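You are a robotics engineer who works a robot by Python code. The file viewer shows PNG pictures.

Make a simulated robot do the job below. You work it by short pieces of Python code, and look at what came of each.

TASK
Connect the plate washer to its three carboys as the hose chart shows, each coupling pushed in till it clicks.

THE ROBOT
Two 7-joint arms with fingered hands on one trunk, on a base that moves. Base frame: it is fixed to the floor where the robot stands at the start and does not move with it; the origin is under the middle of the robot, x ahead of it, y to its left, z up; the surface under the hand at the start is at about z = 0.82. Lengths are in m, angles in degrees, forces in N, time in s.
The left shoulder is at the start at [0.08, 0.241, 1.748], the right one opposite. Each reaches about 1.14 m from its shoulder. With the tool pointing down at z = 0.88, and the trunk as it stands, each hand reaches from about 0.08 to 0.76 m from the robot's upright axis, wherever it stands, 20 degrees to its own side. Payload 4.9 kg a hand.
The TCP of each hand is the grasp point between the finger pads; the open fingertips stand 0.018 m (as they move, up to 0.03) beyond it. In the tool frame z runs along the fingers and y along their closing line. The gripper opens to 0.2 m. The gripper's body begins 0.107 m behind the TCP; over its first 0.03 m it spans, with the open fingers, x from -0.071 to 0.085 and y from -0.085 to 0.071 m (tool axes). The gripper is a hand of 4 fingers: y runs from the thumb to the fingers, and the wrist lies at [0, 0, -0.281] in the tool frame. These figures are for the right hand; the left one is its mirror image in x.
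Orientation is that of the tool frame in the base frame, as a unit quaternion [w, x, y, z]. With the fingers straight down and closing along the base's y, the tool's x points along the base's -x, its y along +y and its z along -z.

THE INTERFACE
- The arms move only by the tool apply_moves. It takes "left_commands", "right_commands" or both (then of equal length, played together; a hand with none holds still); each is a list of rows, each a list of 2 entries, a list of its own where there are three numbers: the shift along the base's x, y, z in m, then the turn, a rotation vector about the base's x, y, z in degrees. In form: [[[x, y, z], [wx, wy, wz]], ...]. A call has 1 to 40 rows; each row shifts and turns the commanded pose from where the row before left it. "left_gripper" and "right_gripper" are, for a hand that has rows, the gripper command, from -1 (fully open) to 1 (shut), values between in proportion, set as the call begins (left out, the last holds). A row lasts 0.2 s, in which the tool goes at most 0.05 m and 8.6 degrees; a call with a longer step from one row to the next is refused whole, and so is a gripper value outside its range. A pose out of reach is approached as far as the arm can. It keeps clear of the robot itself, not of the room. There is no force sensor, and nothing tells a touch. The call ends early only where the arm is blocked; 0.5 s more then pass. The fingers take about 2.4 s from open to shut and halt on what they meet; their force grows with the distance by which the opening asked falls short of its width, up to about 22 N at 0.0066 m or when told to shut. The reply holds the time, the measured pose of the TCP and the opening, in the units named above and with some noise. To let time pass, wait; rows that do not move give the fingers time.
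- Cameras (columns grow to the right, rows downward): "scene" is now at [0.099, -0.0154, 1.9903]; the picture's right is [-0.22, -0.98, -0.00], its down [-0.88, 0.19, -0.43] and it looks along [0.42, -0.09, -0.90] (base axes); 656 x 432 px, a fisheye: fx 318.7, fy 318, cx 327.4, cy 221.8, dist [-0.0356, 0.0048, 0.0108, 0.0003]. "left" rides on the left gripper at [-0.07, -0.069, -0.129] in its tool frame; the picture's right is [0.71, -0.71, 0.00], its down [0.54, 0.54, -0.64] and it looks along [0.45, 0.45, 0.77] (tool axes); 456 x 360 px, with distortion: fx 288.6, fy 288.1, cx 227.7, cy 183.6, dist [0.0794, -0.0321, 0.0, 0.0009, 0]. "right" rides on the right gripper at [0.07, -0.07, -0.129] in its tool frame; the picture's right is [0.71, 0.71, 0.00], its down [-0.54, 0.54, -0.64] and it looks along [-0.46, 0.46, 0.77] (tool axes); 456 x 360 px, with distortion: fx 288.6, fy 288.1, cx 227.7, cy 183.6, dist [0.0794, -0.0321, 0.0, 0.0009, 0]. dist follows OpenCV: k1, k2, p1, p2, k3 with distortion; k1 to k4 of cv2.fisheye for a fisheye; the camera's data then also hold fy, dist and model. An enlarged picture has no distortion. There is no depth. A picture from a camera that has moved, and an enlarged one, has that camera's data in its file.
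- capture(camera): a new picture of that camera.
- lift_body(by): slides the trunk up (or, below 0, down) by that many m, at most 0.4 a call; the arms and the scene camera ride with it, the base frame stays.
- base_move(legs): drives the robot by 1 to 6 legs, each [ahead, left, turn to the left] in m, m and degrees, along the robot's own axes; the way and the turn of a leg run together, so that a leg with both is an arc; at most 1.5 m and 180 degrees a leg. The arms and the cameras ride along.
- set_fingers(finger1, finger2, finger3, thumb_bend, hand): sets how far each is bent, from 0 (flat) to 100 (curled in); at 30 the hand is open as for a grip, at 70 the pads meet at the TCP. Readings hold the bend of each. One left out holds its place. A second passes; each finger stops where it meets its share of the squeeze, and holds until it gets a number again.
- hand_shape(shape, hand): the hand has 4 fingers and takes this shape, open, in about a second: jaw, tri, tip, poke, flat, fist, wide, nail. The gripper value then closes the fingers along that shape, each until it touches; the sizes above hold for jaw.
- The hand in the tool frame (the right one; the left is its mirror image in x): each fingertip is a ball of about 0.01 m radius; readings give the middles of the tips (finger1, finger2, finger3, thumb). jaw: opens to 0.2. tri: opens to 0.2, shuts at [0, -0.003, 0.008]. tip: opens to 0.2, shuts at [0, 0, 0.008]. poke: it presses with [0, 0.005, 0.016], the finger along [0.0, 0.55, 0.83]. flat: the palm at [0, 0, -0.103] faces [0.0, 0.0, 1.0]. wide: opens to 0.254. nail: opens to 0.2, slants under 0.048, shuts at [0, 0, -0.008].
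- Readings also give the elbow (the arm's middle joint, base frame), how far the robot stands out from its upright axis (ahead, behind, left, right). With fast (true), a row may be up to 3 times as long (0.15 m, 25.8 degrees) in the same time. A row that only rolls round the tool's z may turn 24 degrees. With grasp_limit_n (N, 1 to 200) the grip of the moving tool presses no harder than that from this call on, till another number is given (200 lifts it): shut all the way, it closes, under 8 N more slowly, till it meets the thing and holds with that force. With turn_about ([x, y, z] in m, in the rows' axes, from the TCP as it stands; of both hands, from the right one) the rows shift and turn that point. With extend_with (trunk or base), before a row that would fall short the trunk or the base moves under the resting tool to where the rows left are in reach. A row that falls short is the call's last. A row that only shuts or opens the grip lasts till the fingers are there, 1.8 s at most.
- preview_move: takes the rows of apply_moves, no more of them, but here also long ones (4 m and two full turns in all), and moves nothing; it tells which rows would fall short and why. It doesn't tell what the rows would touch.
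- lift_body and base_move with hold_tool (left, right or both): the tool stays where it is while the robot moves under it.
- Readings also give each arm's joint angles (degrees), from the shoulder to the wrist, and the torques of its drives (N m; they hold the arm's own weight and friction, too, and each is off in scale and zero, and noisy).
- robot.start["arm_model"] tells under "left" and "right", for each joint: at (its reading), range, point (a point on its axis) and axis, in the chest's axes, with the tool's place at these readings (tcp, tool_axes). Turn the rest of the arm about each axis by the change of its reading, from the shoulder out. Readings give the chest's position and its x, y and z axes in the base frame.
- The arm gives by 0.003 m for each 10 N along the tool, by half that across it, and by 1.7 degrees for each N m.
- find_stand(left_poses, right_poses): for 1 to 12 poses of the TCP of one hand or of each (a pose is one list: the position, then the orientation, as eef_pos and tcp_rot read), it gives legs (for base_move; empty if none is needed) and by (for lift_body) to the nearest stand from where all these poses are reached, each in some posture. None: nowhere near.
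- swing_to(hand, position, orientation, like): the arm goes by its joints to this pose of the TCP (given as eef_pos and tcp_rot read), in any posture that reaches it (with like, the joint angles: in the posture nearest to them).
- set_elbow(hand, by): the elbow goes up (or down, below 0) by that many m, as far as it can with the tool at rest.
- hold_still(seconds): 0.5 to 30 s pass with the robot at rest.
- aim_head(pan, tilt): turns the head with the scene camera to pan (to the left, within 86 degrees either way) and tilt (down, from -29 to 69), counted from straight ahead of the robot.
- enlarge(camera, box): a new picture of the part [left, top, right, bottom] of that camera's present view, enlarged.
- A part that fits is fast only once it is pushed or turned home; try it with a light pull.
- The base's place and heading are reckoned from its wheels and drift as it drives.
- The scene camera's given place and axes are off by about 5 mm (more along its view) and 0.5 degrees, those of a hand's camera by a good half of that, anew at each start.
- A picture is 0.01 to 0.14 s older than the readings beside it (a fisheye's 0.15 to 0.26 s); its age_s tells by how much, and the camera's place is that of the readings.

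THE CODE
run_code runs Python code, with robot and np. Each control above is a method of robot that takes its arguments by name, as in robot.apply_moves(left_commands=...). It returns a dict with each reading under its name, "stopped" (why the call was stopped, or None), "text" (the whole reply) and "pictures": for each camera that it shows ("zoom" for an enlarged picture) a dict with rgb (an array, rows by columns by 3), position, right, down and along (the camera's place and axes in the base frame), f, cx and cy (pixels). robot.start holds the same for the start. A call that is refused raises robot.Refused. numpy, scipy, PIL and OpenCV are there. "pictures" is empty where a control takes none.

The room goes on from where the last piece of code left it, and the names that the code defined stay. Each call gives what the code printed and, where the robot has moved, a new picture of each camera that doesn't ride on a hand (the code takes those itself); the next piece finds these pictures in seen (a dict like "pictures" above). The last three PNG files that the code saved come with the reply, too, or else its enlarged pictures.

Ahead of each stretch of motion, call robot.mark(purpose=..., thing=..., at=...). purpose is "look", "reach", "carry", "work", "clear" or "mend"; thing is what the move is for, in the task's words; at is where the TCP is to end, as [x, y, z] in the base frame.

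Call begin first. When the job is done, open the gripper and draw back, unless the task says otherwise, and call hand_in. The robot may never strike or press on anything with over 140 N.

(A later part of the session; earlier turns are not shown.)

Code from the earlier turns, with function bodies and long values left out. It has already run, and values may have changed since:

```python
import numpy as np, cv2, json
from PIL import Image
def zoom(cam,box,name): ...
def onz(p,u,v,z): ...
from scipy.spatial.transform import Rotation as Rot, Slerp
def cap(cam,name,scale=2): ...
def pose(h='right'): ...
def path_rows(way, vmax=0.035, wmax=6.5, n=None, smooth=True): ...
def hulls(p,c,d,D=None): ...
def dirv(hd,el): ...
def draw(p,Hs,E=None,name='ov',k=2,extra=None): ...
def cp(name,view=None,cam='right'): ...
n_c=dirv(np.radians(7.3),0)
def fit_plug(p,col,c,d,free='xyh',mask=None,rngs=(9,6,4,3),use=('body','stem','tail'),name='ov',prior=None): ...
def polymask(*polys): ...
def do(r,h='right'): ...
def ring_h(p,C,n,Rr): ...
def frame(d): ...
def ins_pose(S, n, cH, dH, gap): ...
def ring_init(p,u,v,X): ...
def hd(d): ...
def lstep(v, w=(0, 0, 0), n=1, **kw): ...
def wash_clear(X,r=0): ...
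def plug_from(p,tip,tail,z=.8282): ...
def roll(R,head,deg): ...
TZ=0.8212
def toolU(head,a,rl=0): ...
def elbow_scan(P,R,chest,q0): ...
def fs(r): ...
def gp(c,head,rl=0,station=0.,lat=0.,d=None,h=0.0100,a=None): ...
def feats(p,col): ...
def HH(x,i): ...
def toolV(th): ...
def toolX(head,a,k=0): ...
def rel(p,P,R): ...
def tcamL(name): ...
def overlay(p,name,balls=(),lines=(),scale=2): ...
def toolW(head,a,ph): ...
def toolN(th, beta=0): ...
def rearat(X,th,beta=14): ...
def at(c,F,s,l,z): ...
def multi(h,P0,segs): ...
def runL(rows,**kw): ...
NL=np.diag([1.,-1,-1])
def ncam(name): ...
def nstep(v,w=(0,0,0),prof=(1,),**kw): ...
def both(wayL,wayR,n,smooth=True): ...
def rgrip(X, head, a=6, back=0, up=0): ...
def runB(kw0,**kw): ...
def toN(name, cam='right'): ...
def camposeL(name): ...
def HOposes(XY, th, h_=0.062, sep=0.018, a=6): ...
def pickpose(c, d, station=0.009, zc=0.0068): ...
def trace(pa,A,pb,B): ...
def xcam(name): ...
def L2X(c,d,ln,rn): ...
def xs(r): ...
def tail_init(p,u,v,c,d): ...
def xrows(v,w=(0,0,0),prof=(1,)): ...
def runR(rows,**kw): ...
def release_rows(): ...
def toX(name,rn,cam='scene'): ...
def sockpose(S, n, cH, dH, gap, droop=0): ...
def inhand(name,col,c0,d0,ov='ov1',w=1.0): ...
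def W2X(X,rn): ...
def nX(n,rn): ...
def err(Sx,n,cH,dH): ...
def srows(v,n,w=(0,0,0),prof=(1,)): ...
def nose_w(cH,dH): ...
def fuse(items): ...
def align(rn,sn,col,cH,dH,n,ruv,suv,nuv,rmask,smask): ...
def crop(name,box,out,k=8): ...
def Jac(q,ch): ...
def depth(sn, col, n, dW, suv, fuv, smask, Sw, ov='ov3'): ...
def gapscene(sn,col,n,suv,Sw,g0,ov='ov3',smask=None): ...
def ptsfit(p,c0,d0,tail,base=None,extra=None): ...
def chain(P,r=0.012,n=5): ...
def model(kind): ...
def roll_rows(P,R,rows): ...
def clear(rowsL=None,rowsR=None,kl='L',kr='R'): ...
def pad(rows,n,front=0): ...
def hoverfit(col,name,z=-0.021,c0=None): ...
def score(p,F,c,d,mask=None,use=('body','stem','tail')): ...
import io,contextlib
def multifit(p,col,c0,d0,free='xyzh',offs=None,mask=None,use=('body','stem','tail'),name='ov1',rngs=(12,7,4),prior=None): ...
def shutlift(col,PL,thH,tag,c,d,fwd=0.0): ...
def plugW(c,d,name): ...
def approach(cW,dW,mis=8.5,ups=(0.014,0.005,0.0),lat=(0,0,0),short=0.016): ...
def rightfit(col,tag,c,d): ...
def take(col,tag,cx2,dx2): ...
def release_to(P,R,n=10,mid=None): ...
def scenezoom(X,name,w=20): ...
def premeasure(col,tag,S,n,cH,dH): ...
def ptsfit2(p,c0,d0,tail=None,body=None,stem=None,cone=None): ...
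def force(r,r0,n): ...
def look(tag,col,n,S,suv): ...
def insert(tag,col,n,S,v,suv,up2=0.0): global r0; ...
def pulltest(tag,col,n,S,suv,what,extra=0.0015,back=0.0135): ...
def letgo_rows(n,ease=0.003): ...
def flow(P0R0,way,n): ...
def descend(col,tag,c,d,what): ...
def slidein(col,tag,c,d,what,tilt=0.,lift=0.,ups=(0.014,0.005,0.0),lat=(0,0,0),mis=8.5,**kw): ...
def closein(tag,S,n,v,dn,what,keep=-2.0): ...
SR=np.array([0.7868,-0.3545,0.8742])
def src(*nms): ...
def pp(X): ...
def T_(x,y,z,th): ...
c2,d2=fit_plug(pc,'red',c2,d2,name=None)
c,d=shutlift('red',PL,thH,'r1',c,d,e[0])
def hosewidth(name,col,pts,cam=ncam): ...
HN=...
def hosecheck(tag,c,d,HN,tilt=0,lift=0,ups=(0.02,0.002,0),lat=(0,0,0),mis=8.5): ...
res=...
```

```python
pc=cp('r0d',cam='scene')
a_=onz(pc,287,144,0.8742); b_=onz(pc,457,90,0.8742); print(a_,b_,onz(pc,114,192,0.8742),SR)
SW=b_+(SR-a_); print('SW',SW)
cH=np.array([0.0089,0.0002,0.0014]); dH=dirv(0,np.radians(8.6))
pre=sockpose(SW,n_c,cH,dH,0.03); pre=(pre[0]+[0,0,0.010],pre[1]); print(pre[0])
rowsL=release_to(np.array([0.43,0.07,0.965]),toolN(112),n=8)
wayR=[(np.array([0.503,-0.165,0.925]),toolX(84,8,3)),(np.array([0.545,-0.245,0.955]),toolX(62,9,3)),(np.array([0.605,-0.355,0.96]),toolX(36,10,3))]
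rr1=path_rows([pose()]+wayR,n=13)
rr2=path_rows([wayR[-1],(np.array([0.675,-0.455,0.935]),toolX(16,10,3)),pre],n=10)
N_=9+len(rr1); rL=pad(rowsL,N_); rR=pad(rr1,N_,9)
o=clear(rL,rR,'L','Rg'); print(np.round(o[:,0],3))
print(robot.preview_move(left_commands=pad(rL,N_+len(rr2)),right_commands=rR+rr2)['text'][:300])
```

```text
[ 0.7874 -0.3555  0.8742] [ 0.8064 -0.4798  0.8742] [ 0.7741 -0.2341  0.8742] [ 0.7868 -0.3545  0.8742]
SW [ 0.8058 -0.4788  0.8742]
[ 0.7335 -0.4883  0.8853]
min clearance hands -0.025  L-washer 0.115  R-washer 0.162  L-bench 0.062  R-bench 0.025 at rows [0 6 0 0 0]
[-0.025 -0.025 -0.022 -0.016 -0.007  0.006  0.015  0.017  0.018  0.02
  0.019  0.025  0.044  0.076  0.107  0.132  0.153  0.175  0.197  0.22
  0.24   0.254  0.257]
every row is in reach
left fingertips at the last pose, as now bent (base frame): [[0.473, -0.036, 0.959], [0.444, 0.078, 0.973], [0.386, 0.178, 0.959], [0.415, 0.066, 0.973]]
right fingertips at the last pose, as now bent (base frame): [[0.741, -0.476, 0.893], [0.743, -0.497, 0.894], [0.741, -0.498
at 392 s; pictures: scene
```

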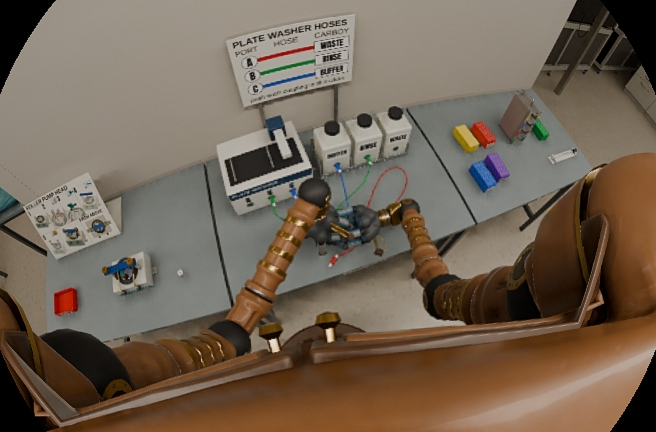

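```python
robot.mark(purpose='carry',thing='first red coupling to the WASTE carboy',at=pre[0].tolist())
r=runB(dict(left_commands=rL,right_commands=rR),left_gripper=0.71,right_gripper=1,grasp_limit_n=14)
cap('right','r1t'); zoom('right',[195,120,265,182],'r1g2'); scenezoom(np.array([0.57,-0.33,TZ]),'r1y',w=130)
```

```text
t 397.4 stopped None pos [0.4295, 0.0714, 0.9663] rot [0.0, 0.558, 0.83, 0.002] bend [0.0, 70.0, 0.0, 59.0] open 0.0298
 tips [[-0.1455, -0.0001, -0.0135], [0.0002, 0.0247, -0.0074], [0.144, 0.0, -0.0119], [-0.0004, -0.0249, -0.0086]]
 q [-0.1, -10.5, -16.6, 119.1, -3.3, -108.8, 37.6] tau [0.93, 8.65, 0.2, 10.89, 0.0, 0.23, 0.17] chest [0.0032, -0.0485, 1.5978]
t 397.4 stopped None pos [0.6053, -0.354, 0.9581] rot [0.05, 0.582, 0.497, 0.642] bend [69.0, 68.0, 68.0, 68.0] open 0.012
 tips [[0.0141, -0.0004, 0.0081], [-0.0003, 0.0155, 0.0073], [-0.0163, 0.0004, 0.0079], [0.0, -0.014, 0.0086]]
 q [63.8, -7.8, -22.0, 83.0, -99.6, 75.4, 122.7] tau [0.65, 8.37, -1.69, 13.62, 1.97, 0.42, 0.13] chest [0.0032, -0.0485, 1.5978]
at 397 s; pictures: scene, r1t.png, r1g2.png, r1y.png
```

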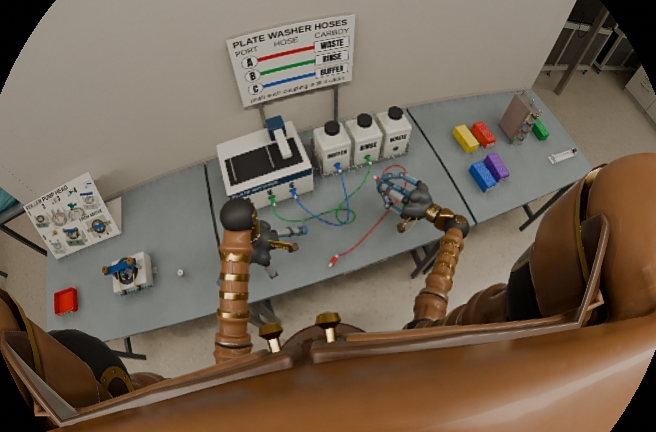

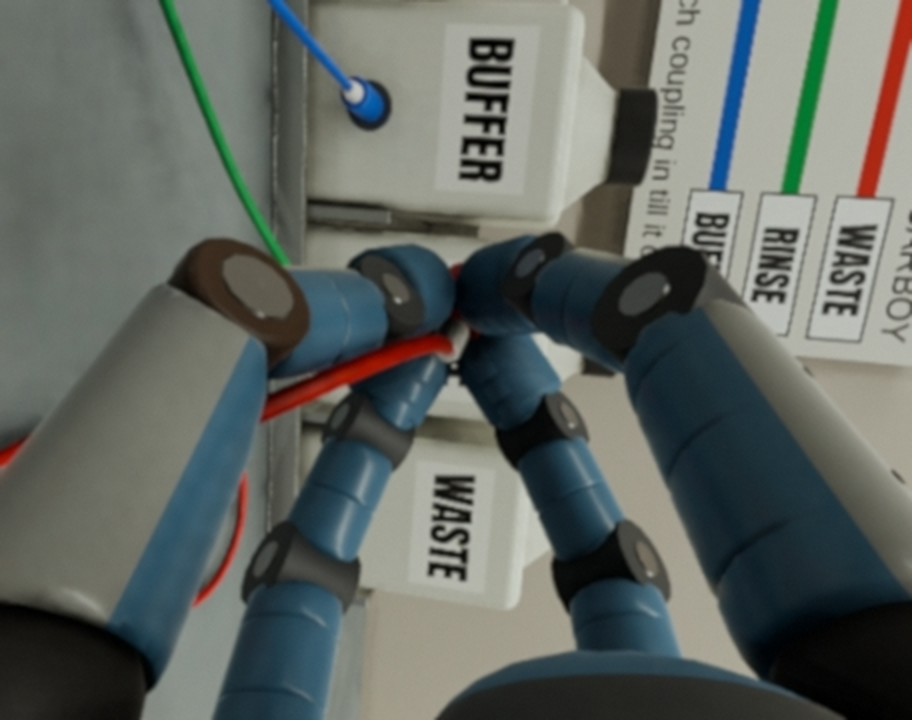

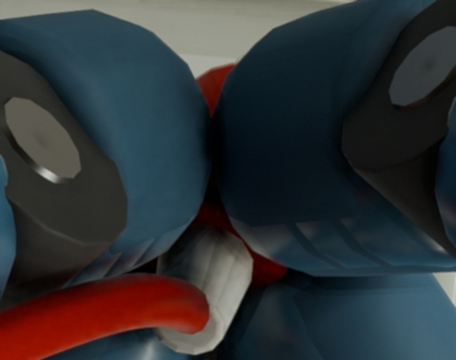

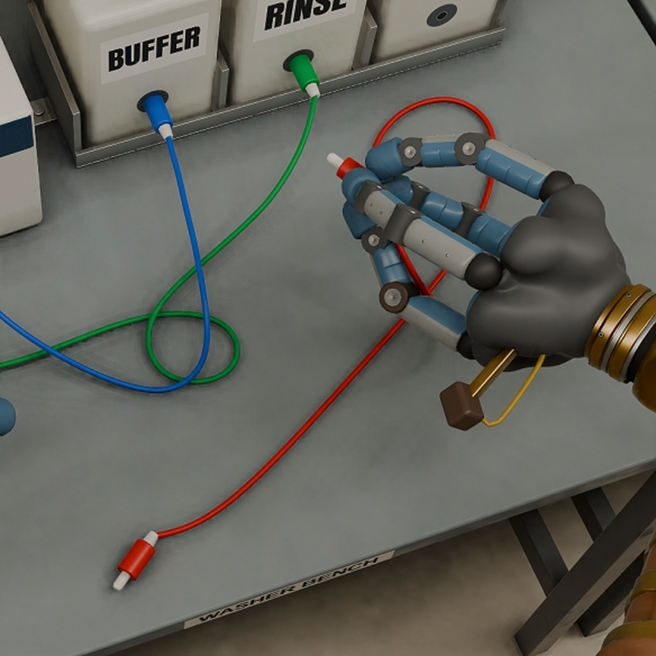

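```python
robot.mark(purpose='carry',thing='first red coupling to the WASTE carboy',at=pre[0].tolist())
r=runR(rr2)
scenezoom(np.array([0.6,-0.38,TZ]),'r1z',w=130)
cH,dH,v,dn=premeasure('red','r1',SW,n_c,cH,dH)
```

```text
t 400.3 [69.0, 69.0, 68.0, 68.0] tips [[0.0001, 0.0103, 0.0097], [-0.0007, -0.0112, 0.0107], [-0.0003, -0.0108, -0.0112], [-0.0011, 0.0104, -0.0095]] open 0.012 TCP [0.7345, -0.4867, 0.8846] tau [-0.24, 16.76, -0.1, 12.88, 1.08, 1.23, 0.18] 
fit [0.0072 0.0059 0.0033] head 18.6 el 14.8 med 0.41 n 60
ring [0.0601 0.0002 0.0014] dhead 0.00 med 0.37 n 213 range 0.2205
socket world [ 0.8016 -0.4789  0.8742]
socket from nose: gap 0.0275 left -0.0138 up -0.0129 | plug vs axis: head 18.0 el 6.5
at 400 s; pictures: scene, r1j.png, r1k.png, ov2.png
```

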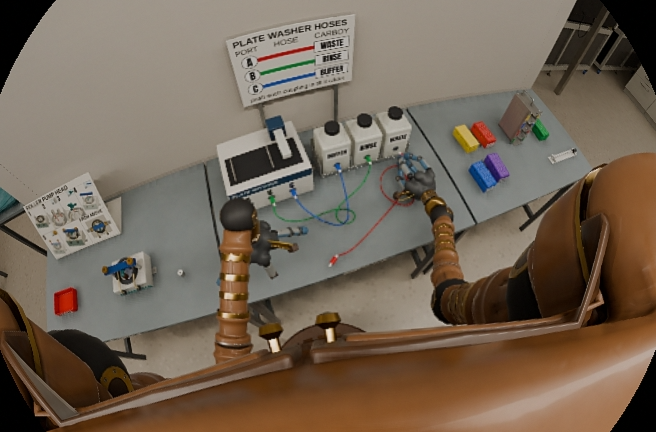

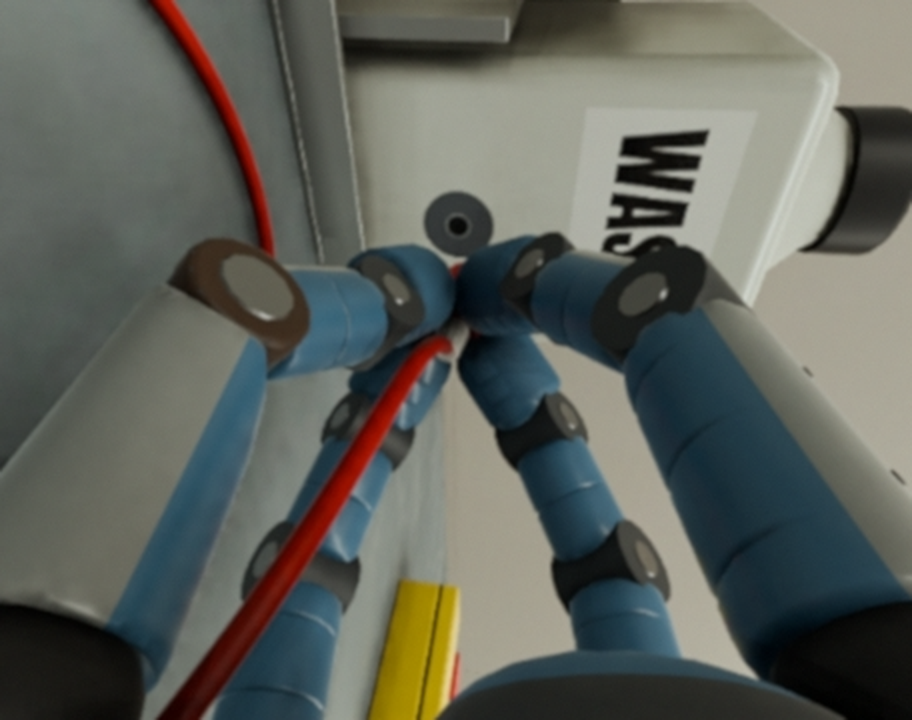

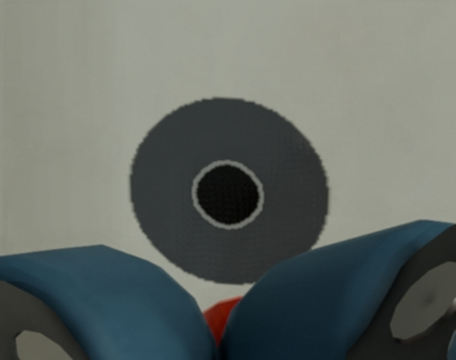

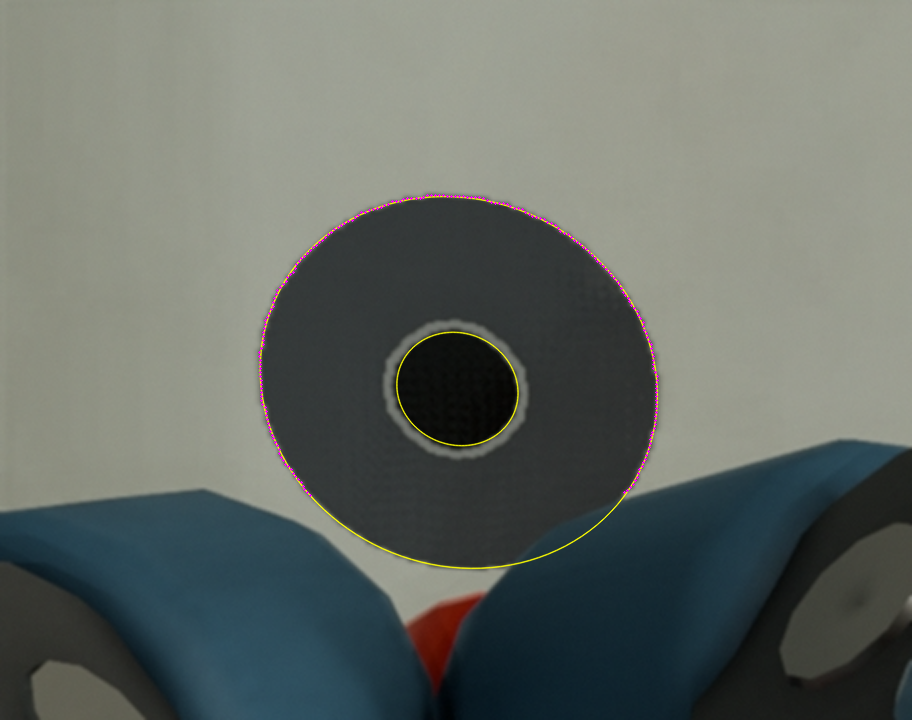

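```python
cH=np.array([0.0089,0.0002,0.0014]); dH=dirv(0,np.radians(8.6))
p=xcam('r1i'); draw(p,hulls(p,cH,dH).values(),[],'ov1')
scenezoom(np.array([0.785,-0.481,0.876]),'r1o0'); Image.open('r1z.png').save('ov2.png')
```

```text
at 400 s; pictures: ov1.png, r1o0.png, ov2.png
```

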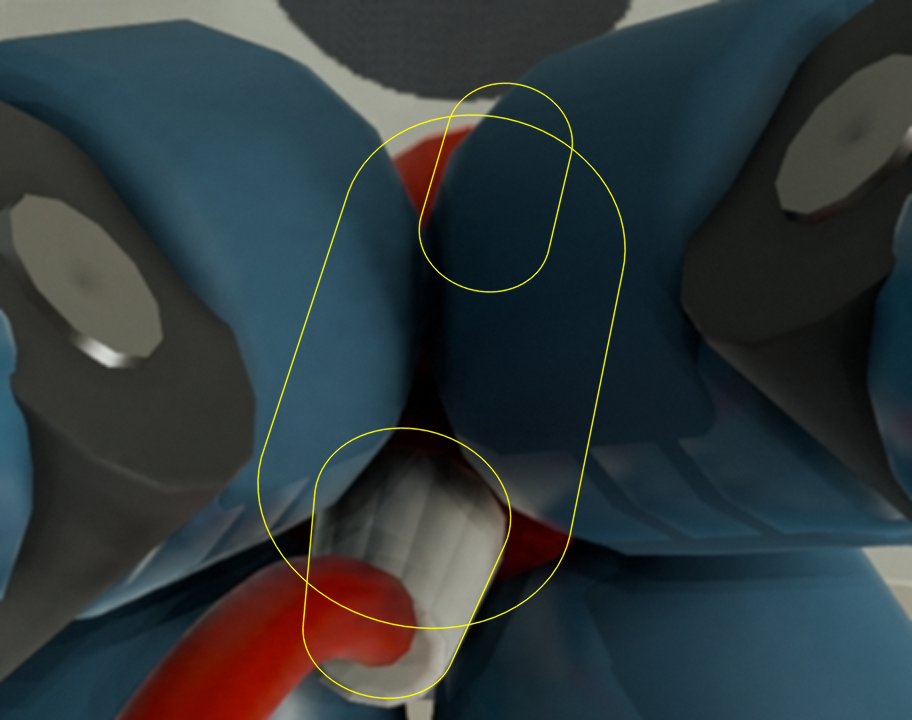

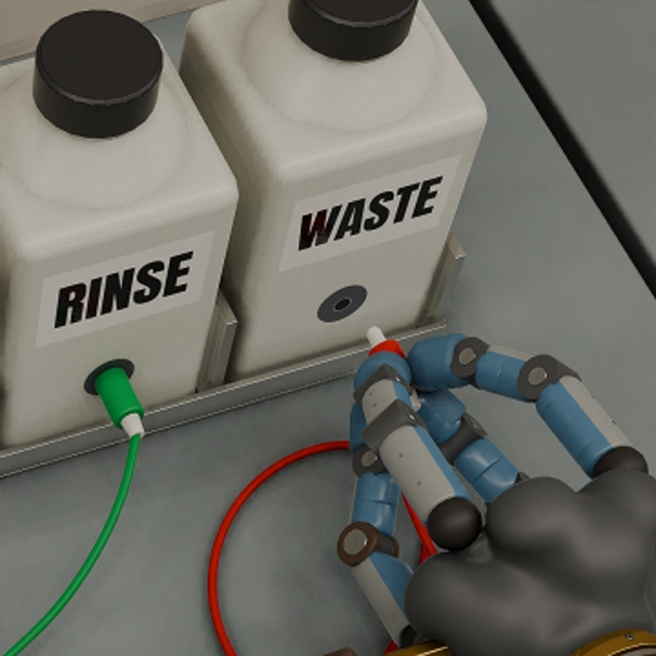

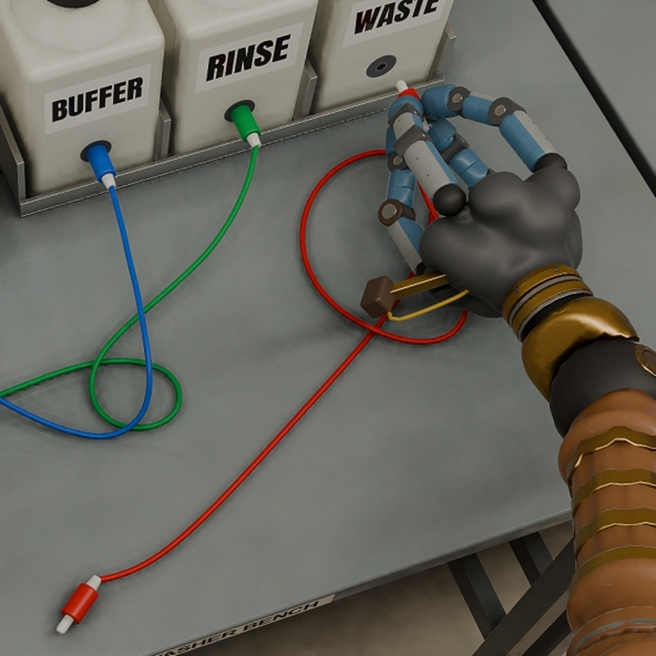

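```python
cH,dH=ptsfit2(xcam('r1i'),cH,dH,body=np.array([(393,161),(415,146),(440,134),(470,127)])/2,cone=np.array([(504,545),(480,600),(456,658),(428,698),(385,705),(345,697),(322,672)])/2)
q=xcam('r1k'); nx=nX(n_c,'r1k'); Sx=np.array([0.0601,0.0002,0.0014]); v=err(Sx,nx,cH,dH); dn=dH@frame(nx)
SW=np.array([0.8016,-0.4789,0.8742])
if abs(hd(dn))<4 and abs(v[1])<0.005: closein('r1',SW,n_c,v,dn,'first red coupling up to the WASTE socket',keep=-1.5)
```

```text
pts [ 0.0087 -0.0005  0.0018] head -0.8 el 9.7 nose [ 0.0344 -0.0008  0.0062] res [-1.1 -0.9  0.1  1.  -2.6 -1.5  0.7  1.8  0.1  0.9 -2.6]
socket from nose: gap 0.0247 left 0.0010 up -0.0086 | plug vs axis: head -0.9 el 0.9
t 401.8 [69.0, 69.0, 68.0, 68.0] tips [[0.0001, 0.0103, 0.0097], [-0.0007, -0.0112, 0.0107], [-0.0003, -0.0108, -0.0112], [-0.0011, 0.0104, -0.0095]] open 0.012 TCP [0.7495, -0.4843, 0.8777] tau [0.11, 18.2, 0.41, 12.77, 1.02, 1.1, 0.15]
at 402 s; pictures: scene, ov1.png, r1n.png, r1o.png
```

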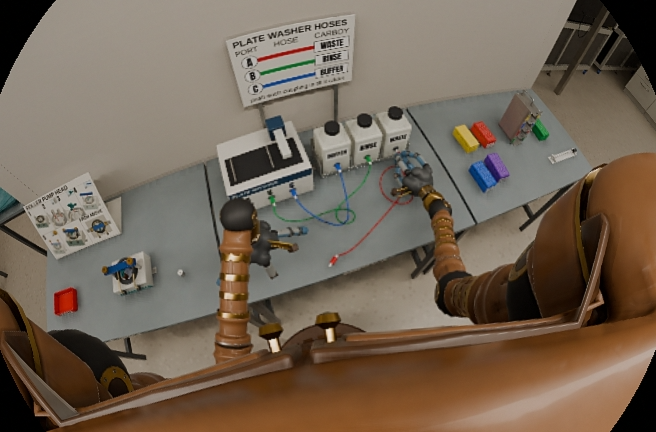

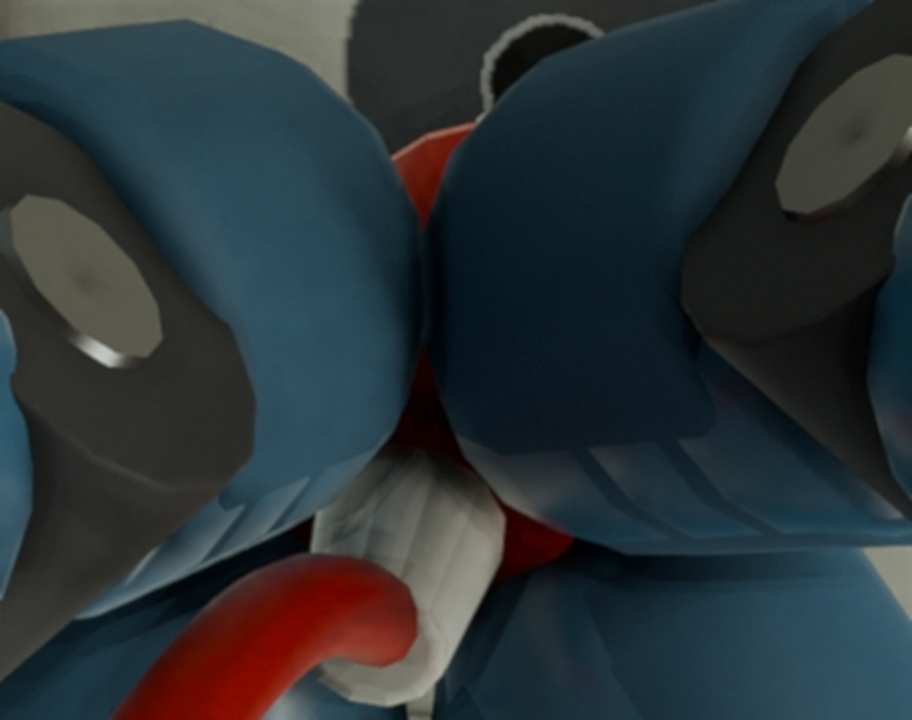

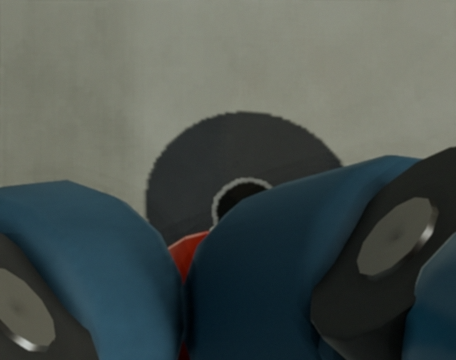

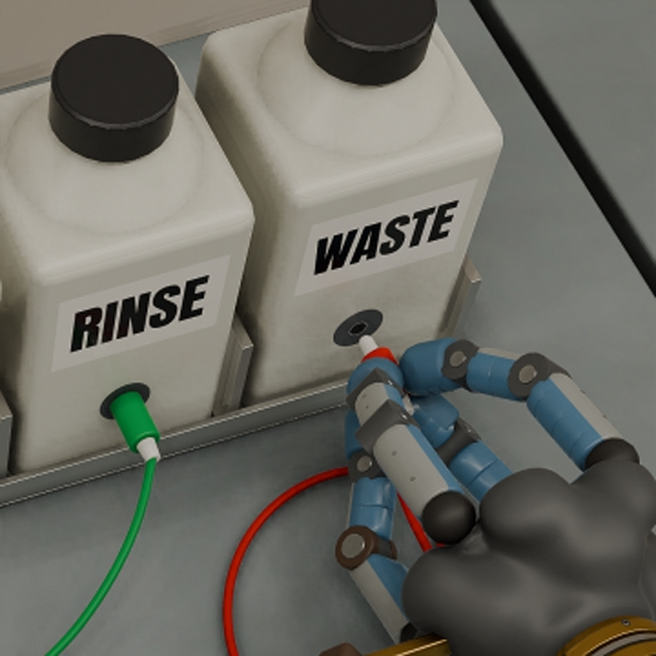

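```python
cH,dH=ptsfit2(xcam('r1m'),cH,dH,body=np.array([(393,156),(418,138),(445,128),(473,123)])/2,cone=np.array([(502,555),(480,602),(456,655),(428,695),(388,704),(345,696),(322,672),(313,545)])/2)
v=align('r1n','r1o','red',cH,dH,n_c,(247,212),(358,328),(364,338),polymask([(0,185),(68,180),(125,200),(165,245),(208,230),(245,196),(345,165),(456,140),(456,360),(0,360)]),polymask([(348,385),(365,360),(385,357),(400,368),(403,352),(450,335),(470,400),(350,430)]))
```

```text
pts [ 0.0093 -0.0005  0.0019] head -0.0 el 9.9 nose [ 0.0349 -0.0006  0.0063] res [-0.7 -0.  -0.   0.4 -1.4 -0.9  0.1  0.9  0.3  1.2 -1.9 -0.3]
ring [ 0.0417 -0.0017  0.0082] dhead 0.00 med 0.37 n 141 range 0.2052
right cam alone: socket from nose: gap 0.0070 left -0.0010 up 0.0005 | plug vs axis: head 0.8 el -1.0
fit [ 0.0123 -0.0013  0.0053] head -0.0 el 9.9 med 0.18 n 24
ring [ 0.0454 -0.0021  0.0101] dhead 0.00 med 0.11 n 55 range 1.2723
scene alone [ 0.0067 -0.0001 -0.0001] fused gap,left,up [ 0.0061 -0.0001  0.0006]
at 402 s; pictures: ov1.png, ov2.png, ov3.png
```

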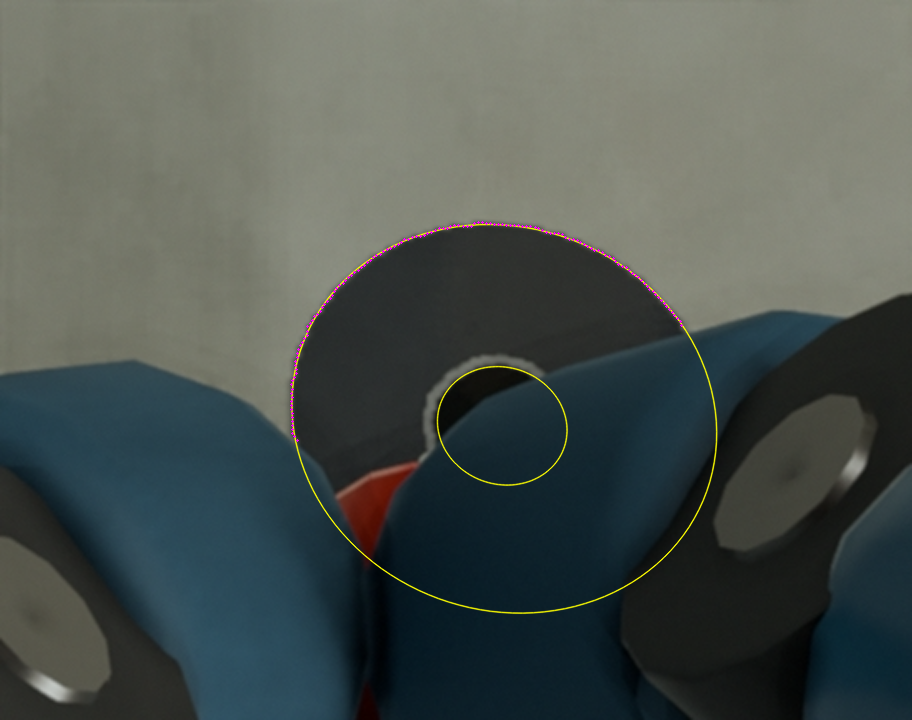

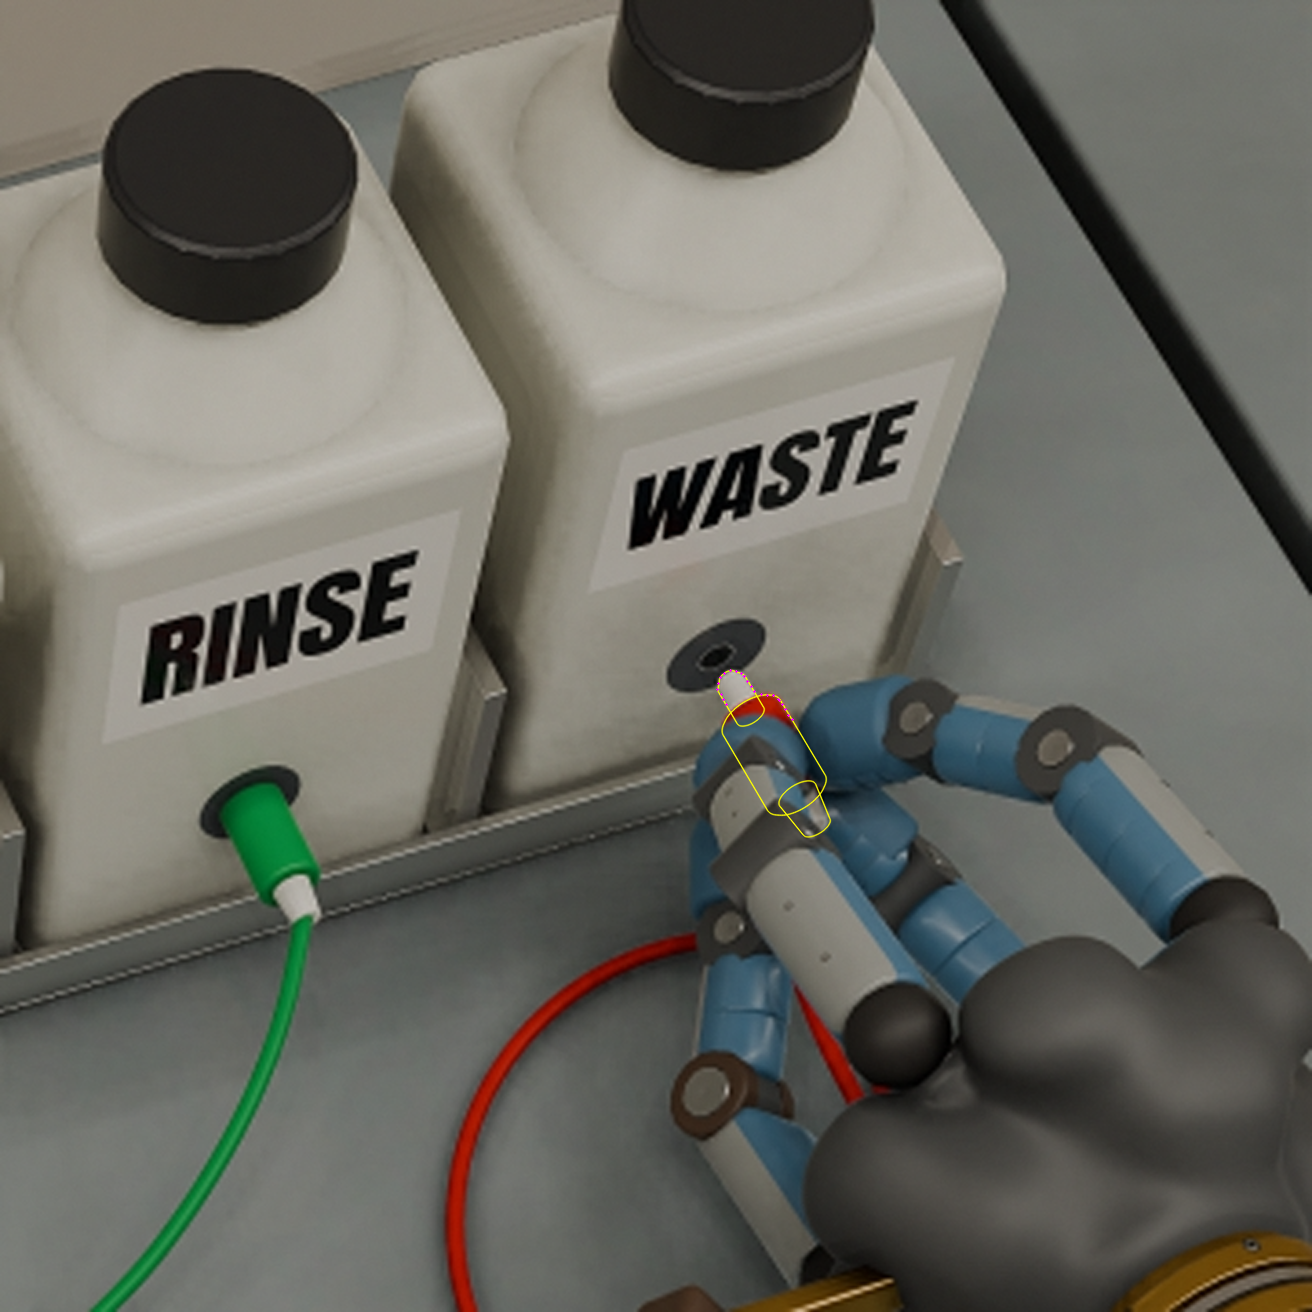

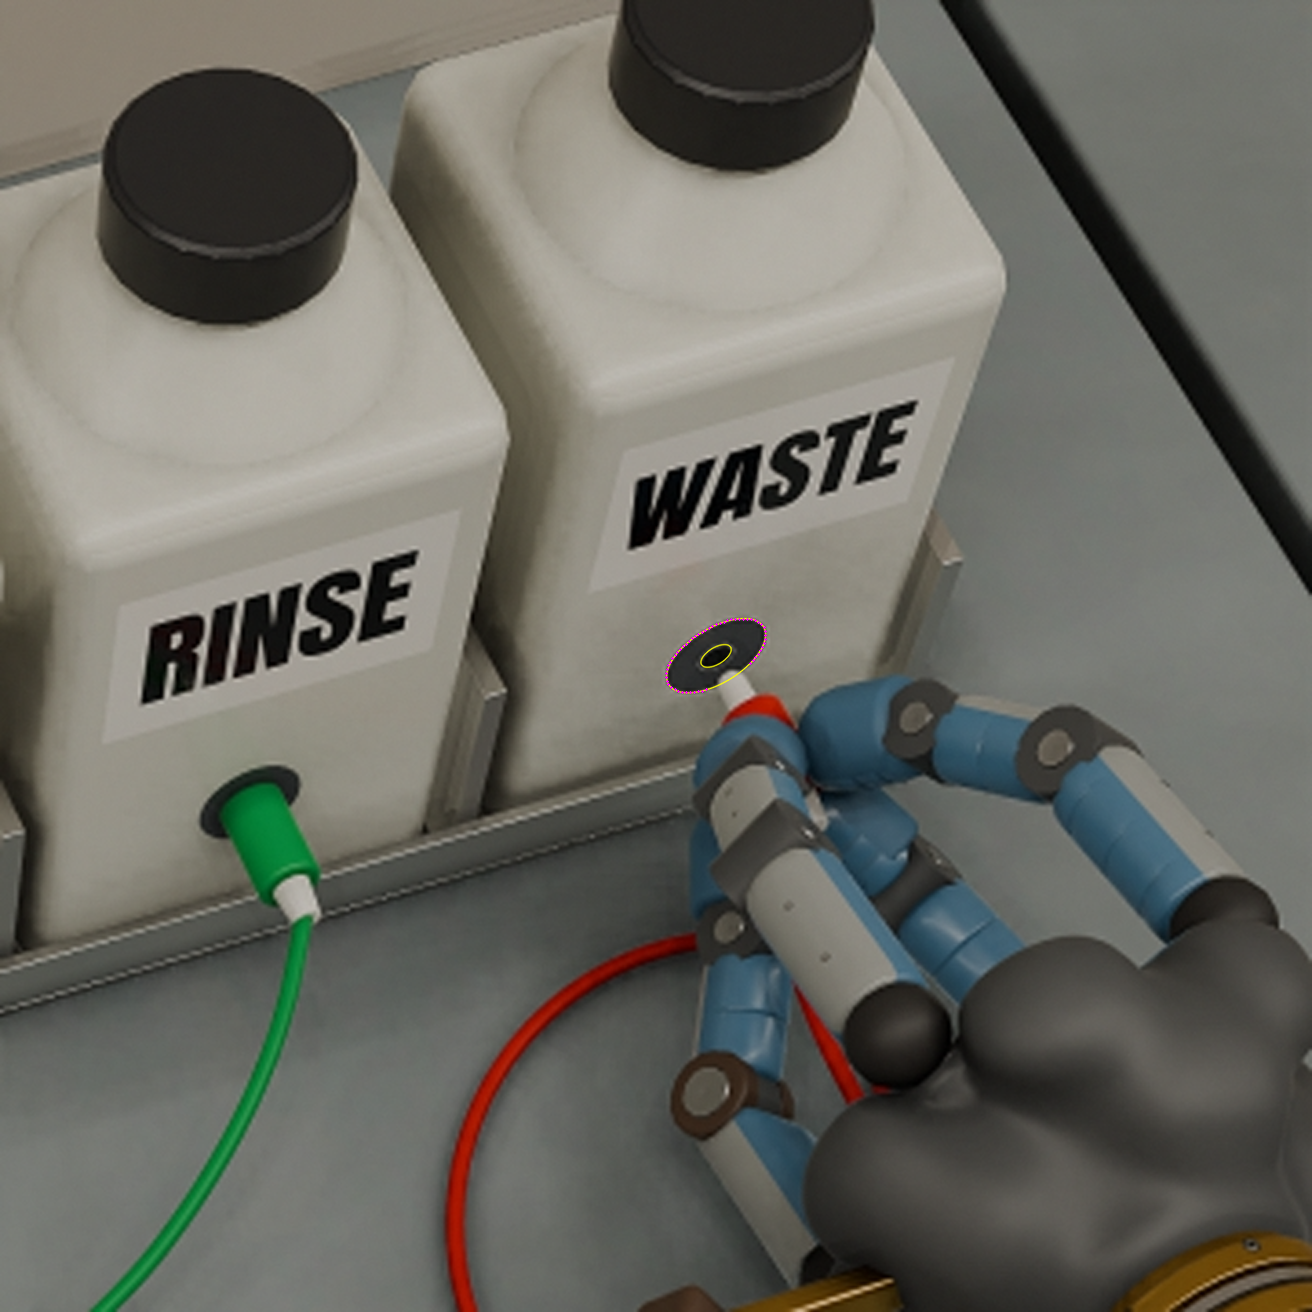

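```python
robot.mark(purpose='work',thing='red coupling into the WASTE carboy socket',at=(pose()[0]+n_c*0.027).tolist())
g=insert('r1p','red',n_c,SW,np.array([0.0065,-0.0002,0.0006]),(358,327),up2=0.001)
```

```text
t 403.3 [69.0, 69.0, 68.0, 68.0] tips [[0.0001, 0.0103, 0.0097], [-0.0007, -0.0112, 0.0107], [0.0003, -0.0109, -0.0123], [0.0, 0.0096, -0.0092]] open 0.012 TCP [0.7612, -0.4829, 0.8768] tau [-0.6, 21.55, 0.1, 13.61, 1.11, 1.5, 0.19] 
force on the work (fwd,left,up) [ 4.1 -0.2  1.2] moved [ 0.0118 -0.0001 -0.0009]
ring [ 0.8029 -0.4773  0.8792] dhead 0.00 med 0.12 n 39 range 1.2681
body-to-wall gap 0.0093 ring px [356.7 327.3]
t 405.0 [69.0, 69.0, 68.0, 67.0] tips [[-0.0013, 0.0099, 0.0095], [-0.0001, -0.0098, 0.0095], [-0.0017, -0.0104, -0.0108], [-0.0016, 0.01, -0.01]] open 0.0126 TCP [0.7709, -0.4822, 0.8771] tau [-3.5, 27.67, -0.04, 16.55, 1.58, 1.5, 0.17] 
force on the work (fwd,left,up) [17.1 -1.9  0.9] moved [ 0.0215 -0.0006 -0.0006]
ring [ 0.798  -0.4739  0.887 ] dhead 0.00 med 0.07 n 31 range 1.2592
body-to-wall gap -0.0002 ring px [355.4 325.9]
at 405 s; pictures: scene, r1p2R.png, r1p2S.png, ov3.png
```

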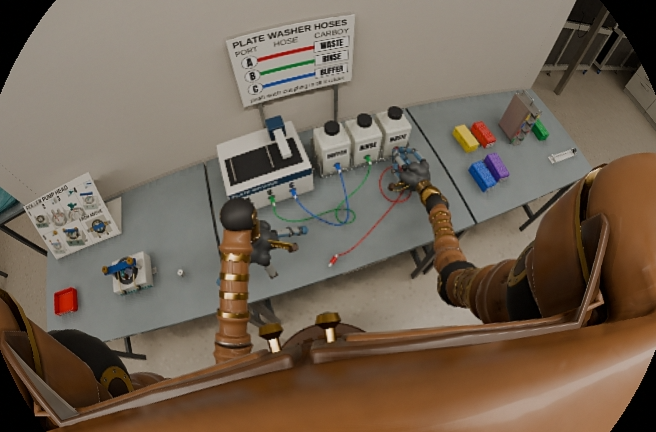

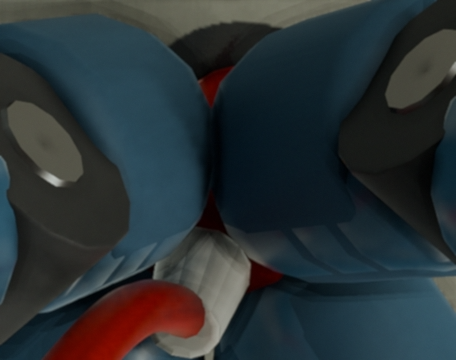

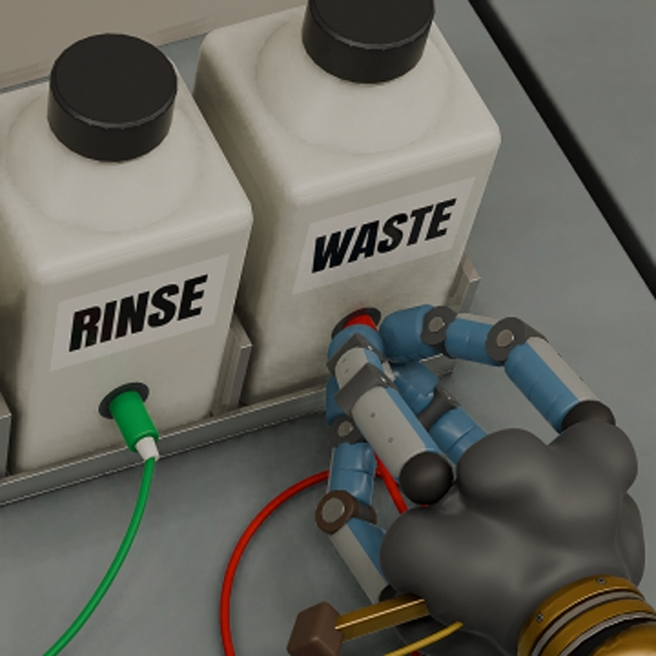

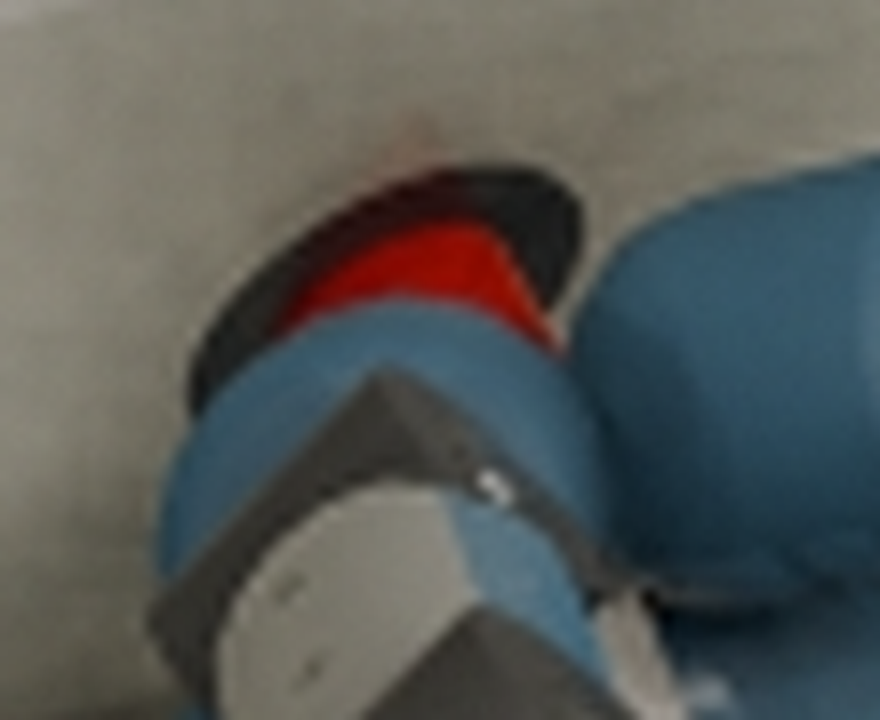

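```python
g=pulltest('r1p','red',n_c,SW,(358,327),'red coupling in WASTE',extra=0.002,back=0.0155)
```

```text
t 406.8 [69.0, 69.0, 68.0, 67.0] tips [[-0.0013, 0.0099, 0.0095], [-0.0001, -0.0098, 0.0095], [-0.0017, -0.0104, -0.0108], [-0.0016, 0.01, -0.01]] open 0.0125 TCP [0.7673, -0.4825, 0.8775] tau [2.01, 19.02, 1.52, 12.81, 1.21, 1.66, 0.13] 
force on the work (fwd,left,up) [-5.8  0.   3.9] moved [ 0.0179 -0.0005 -0.0002]
ring [ 0.8055 -0.4784  0.8768] dhead 0.00 med 0.00 n 2 range 1.2705
body-to-wall gap 0.0029 ring px [358.2 326.8]
at 407 s; pictures: scene, r1p3R.png, r1p3S.png, ov3.png
```

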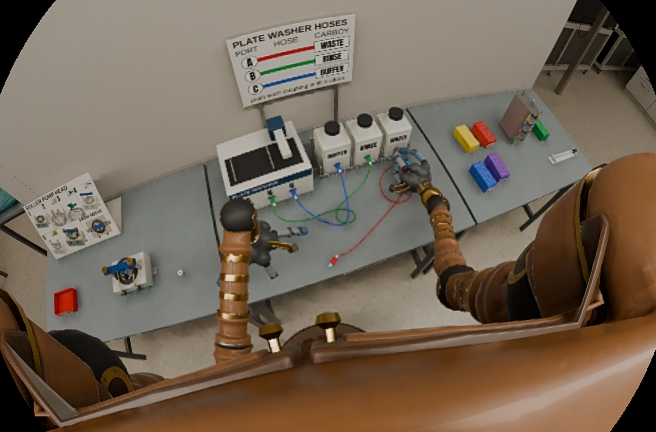

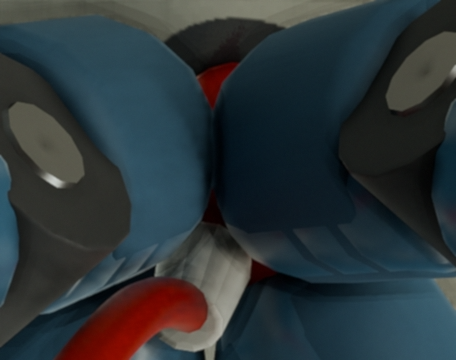

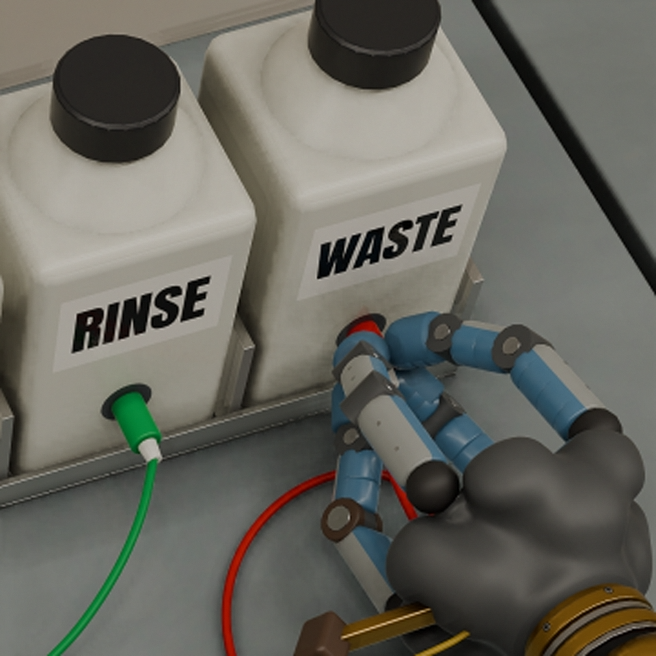

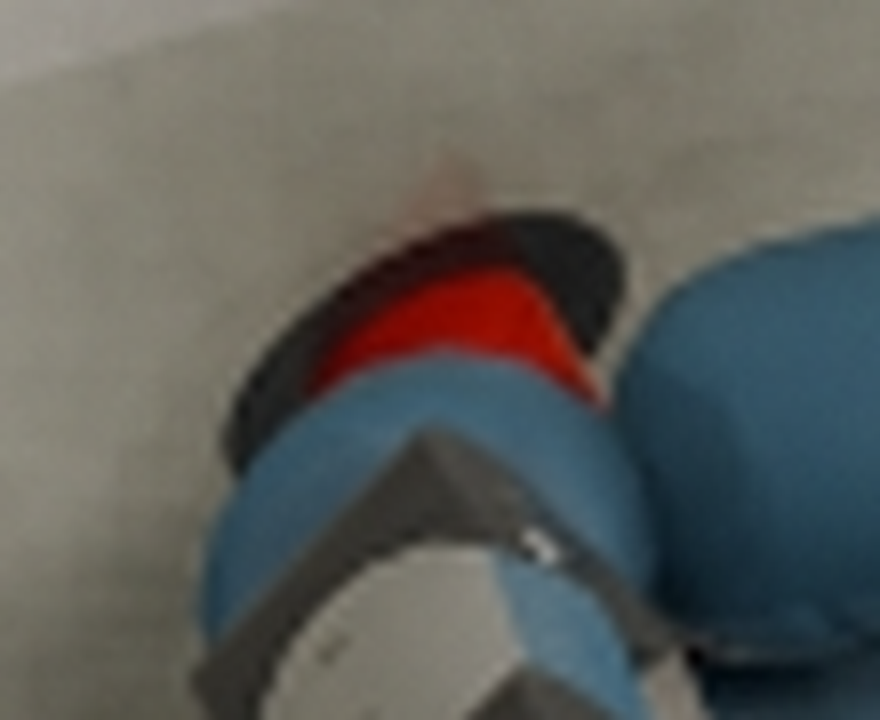

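```python
gapscene('r1p3S','red',n_c,(361,331),SW,0)
scenezoom(np.array([0.43,-0.15,TZ]),'r2a',w=22); pc=cp('r2a',cam='scene')
c2,d2=fit_plug(pc,'red',c2,d2,name='ov',rngs=(12,8,4,3))
F2=frame(d2); hv=(at(c2,F2,0.0092,0,0.028),toolN(hd(d2)))
thH=92; PL,Xg=HOposes((0.447,-0.152),thH,h_=0.071)
SB_R=rgrip(Xg-dirv(np.radians(thH),0)*0.175,thH,a=11,up=0.04); print(SB_R[0])
rowsR=letgo_rows(n_c,ease=0.004); P1=roll_rows(*pose(),rowsR)[-1]
way=[(P1[0]-n_c*0.05+[0,0,0.06],toolX(14,11,3)),(np.array([0.57,-0.41,0.97]),toolX(52,11,3)),SB_R]
rowsR+=flow(P1,way,18)
rowsL=path_rows([pose('left'),(hv[0]+[0,0.02,0.04],toolN(hd(d2)-3)),hv],n=12); rowsL=pad(rowsL,len(rowsR),len(rowsR)-len(rowsL))
o=clear(rowsL,rowsR,'L','R'); print(robot.preview_move(left_commands=rowsL,right_commands=rowsR)['text'][:300])
```

```text
ring [ 0.7994 -0.4768  0.8808] dhead 0.00 med 0.12 n 37 range 1.2635
body-to-wall gap -0.0002 ring px [360.4 331.8]
fit [ 0.4257 -0.1445  0.8282] head 133.7 el 0.0 med 0.25 n 85
[ 0.454  -0.3527  0.9337]
min clearance hands 0.075  L-washer 0.162  R-washer 0.259  L-bench 0.024  R-bench 0.002 at rows [24  0  1 24  0]
every row is in reach
left fingertips at the last pose, as now bent (base frame): [[0.52, -0.242, 0.862], [0.437, -0.12, 0.856], [0.32, -0.033, 0.859], [0.402, -0.154, 0.856]]
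right fingertips at the last pose, as now bent (base frame): [[0.441, -0.345, 0.943], [0.46, -0.344, 0.943], [0.461, -0.348,
at 407 s; pictures: scene, r2a.png, ov.png
```

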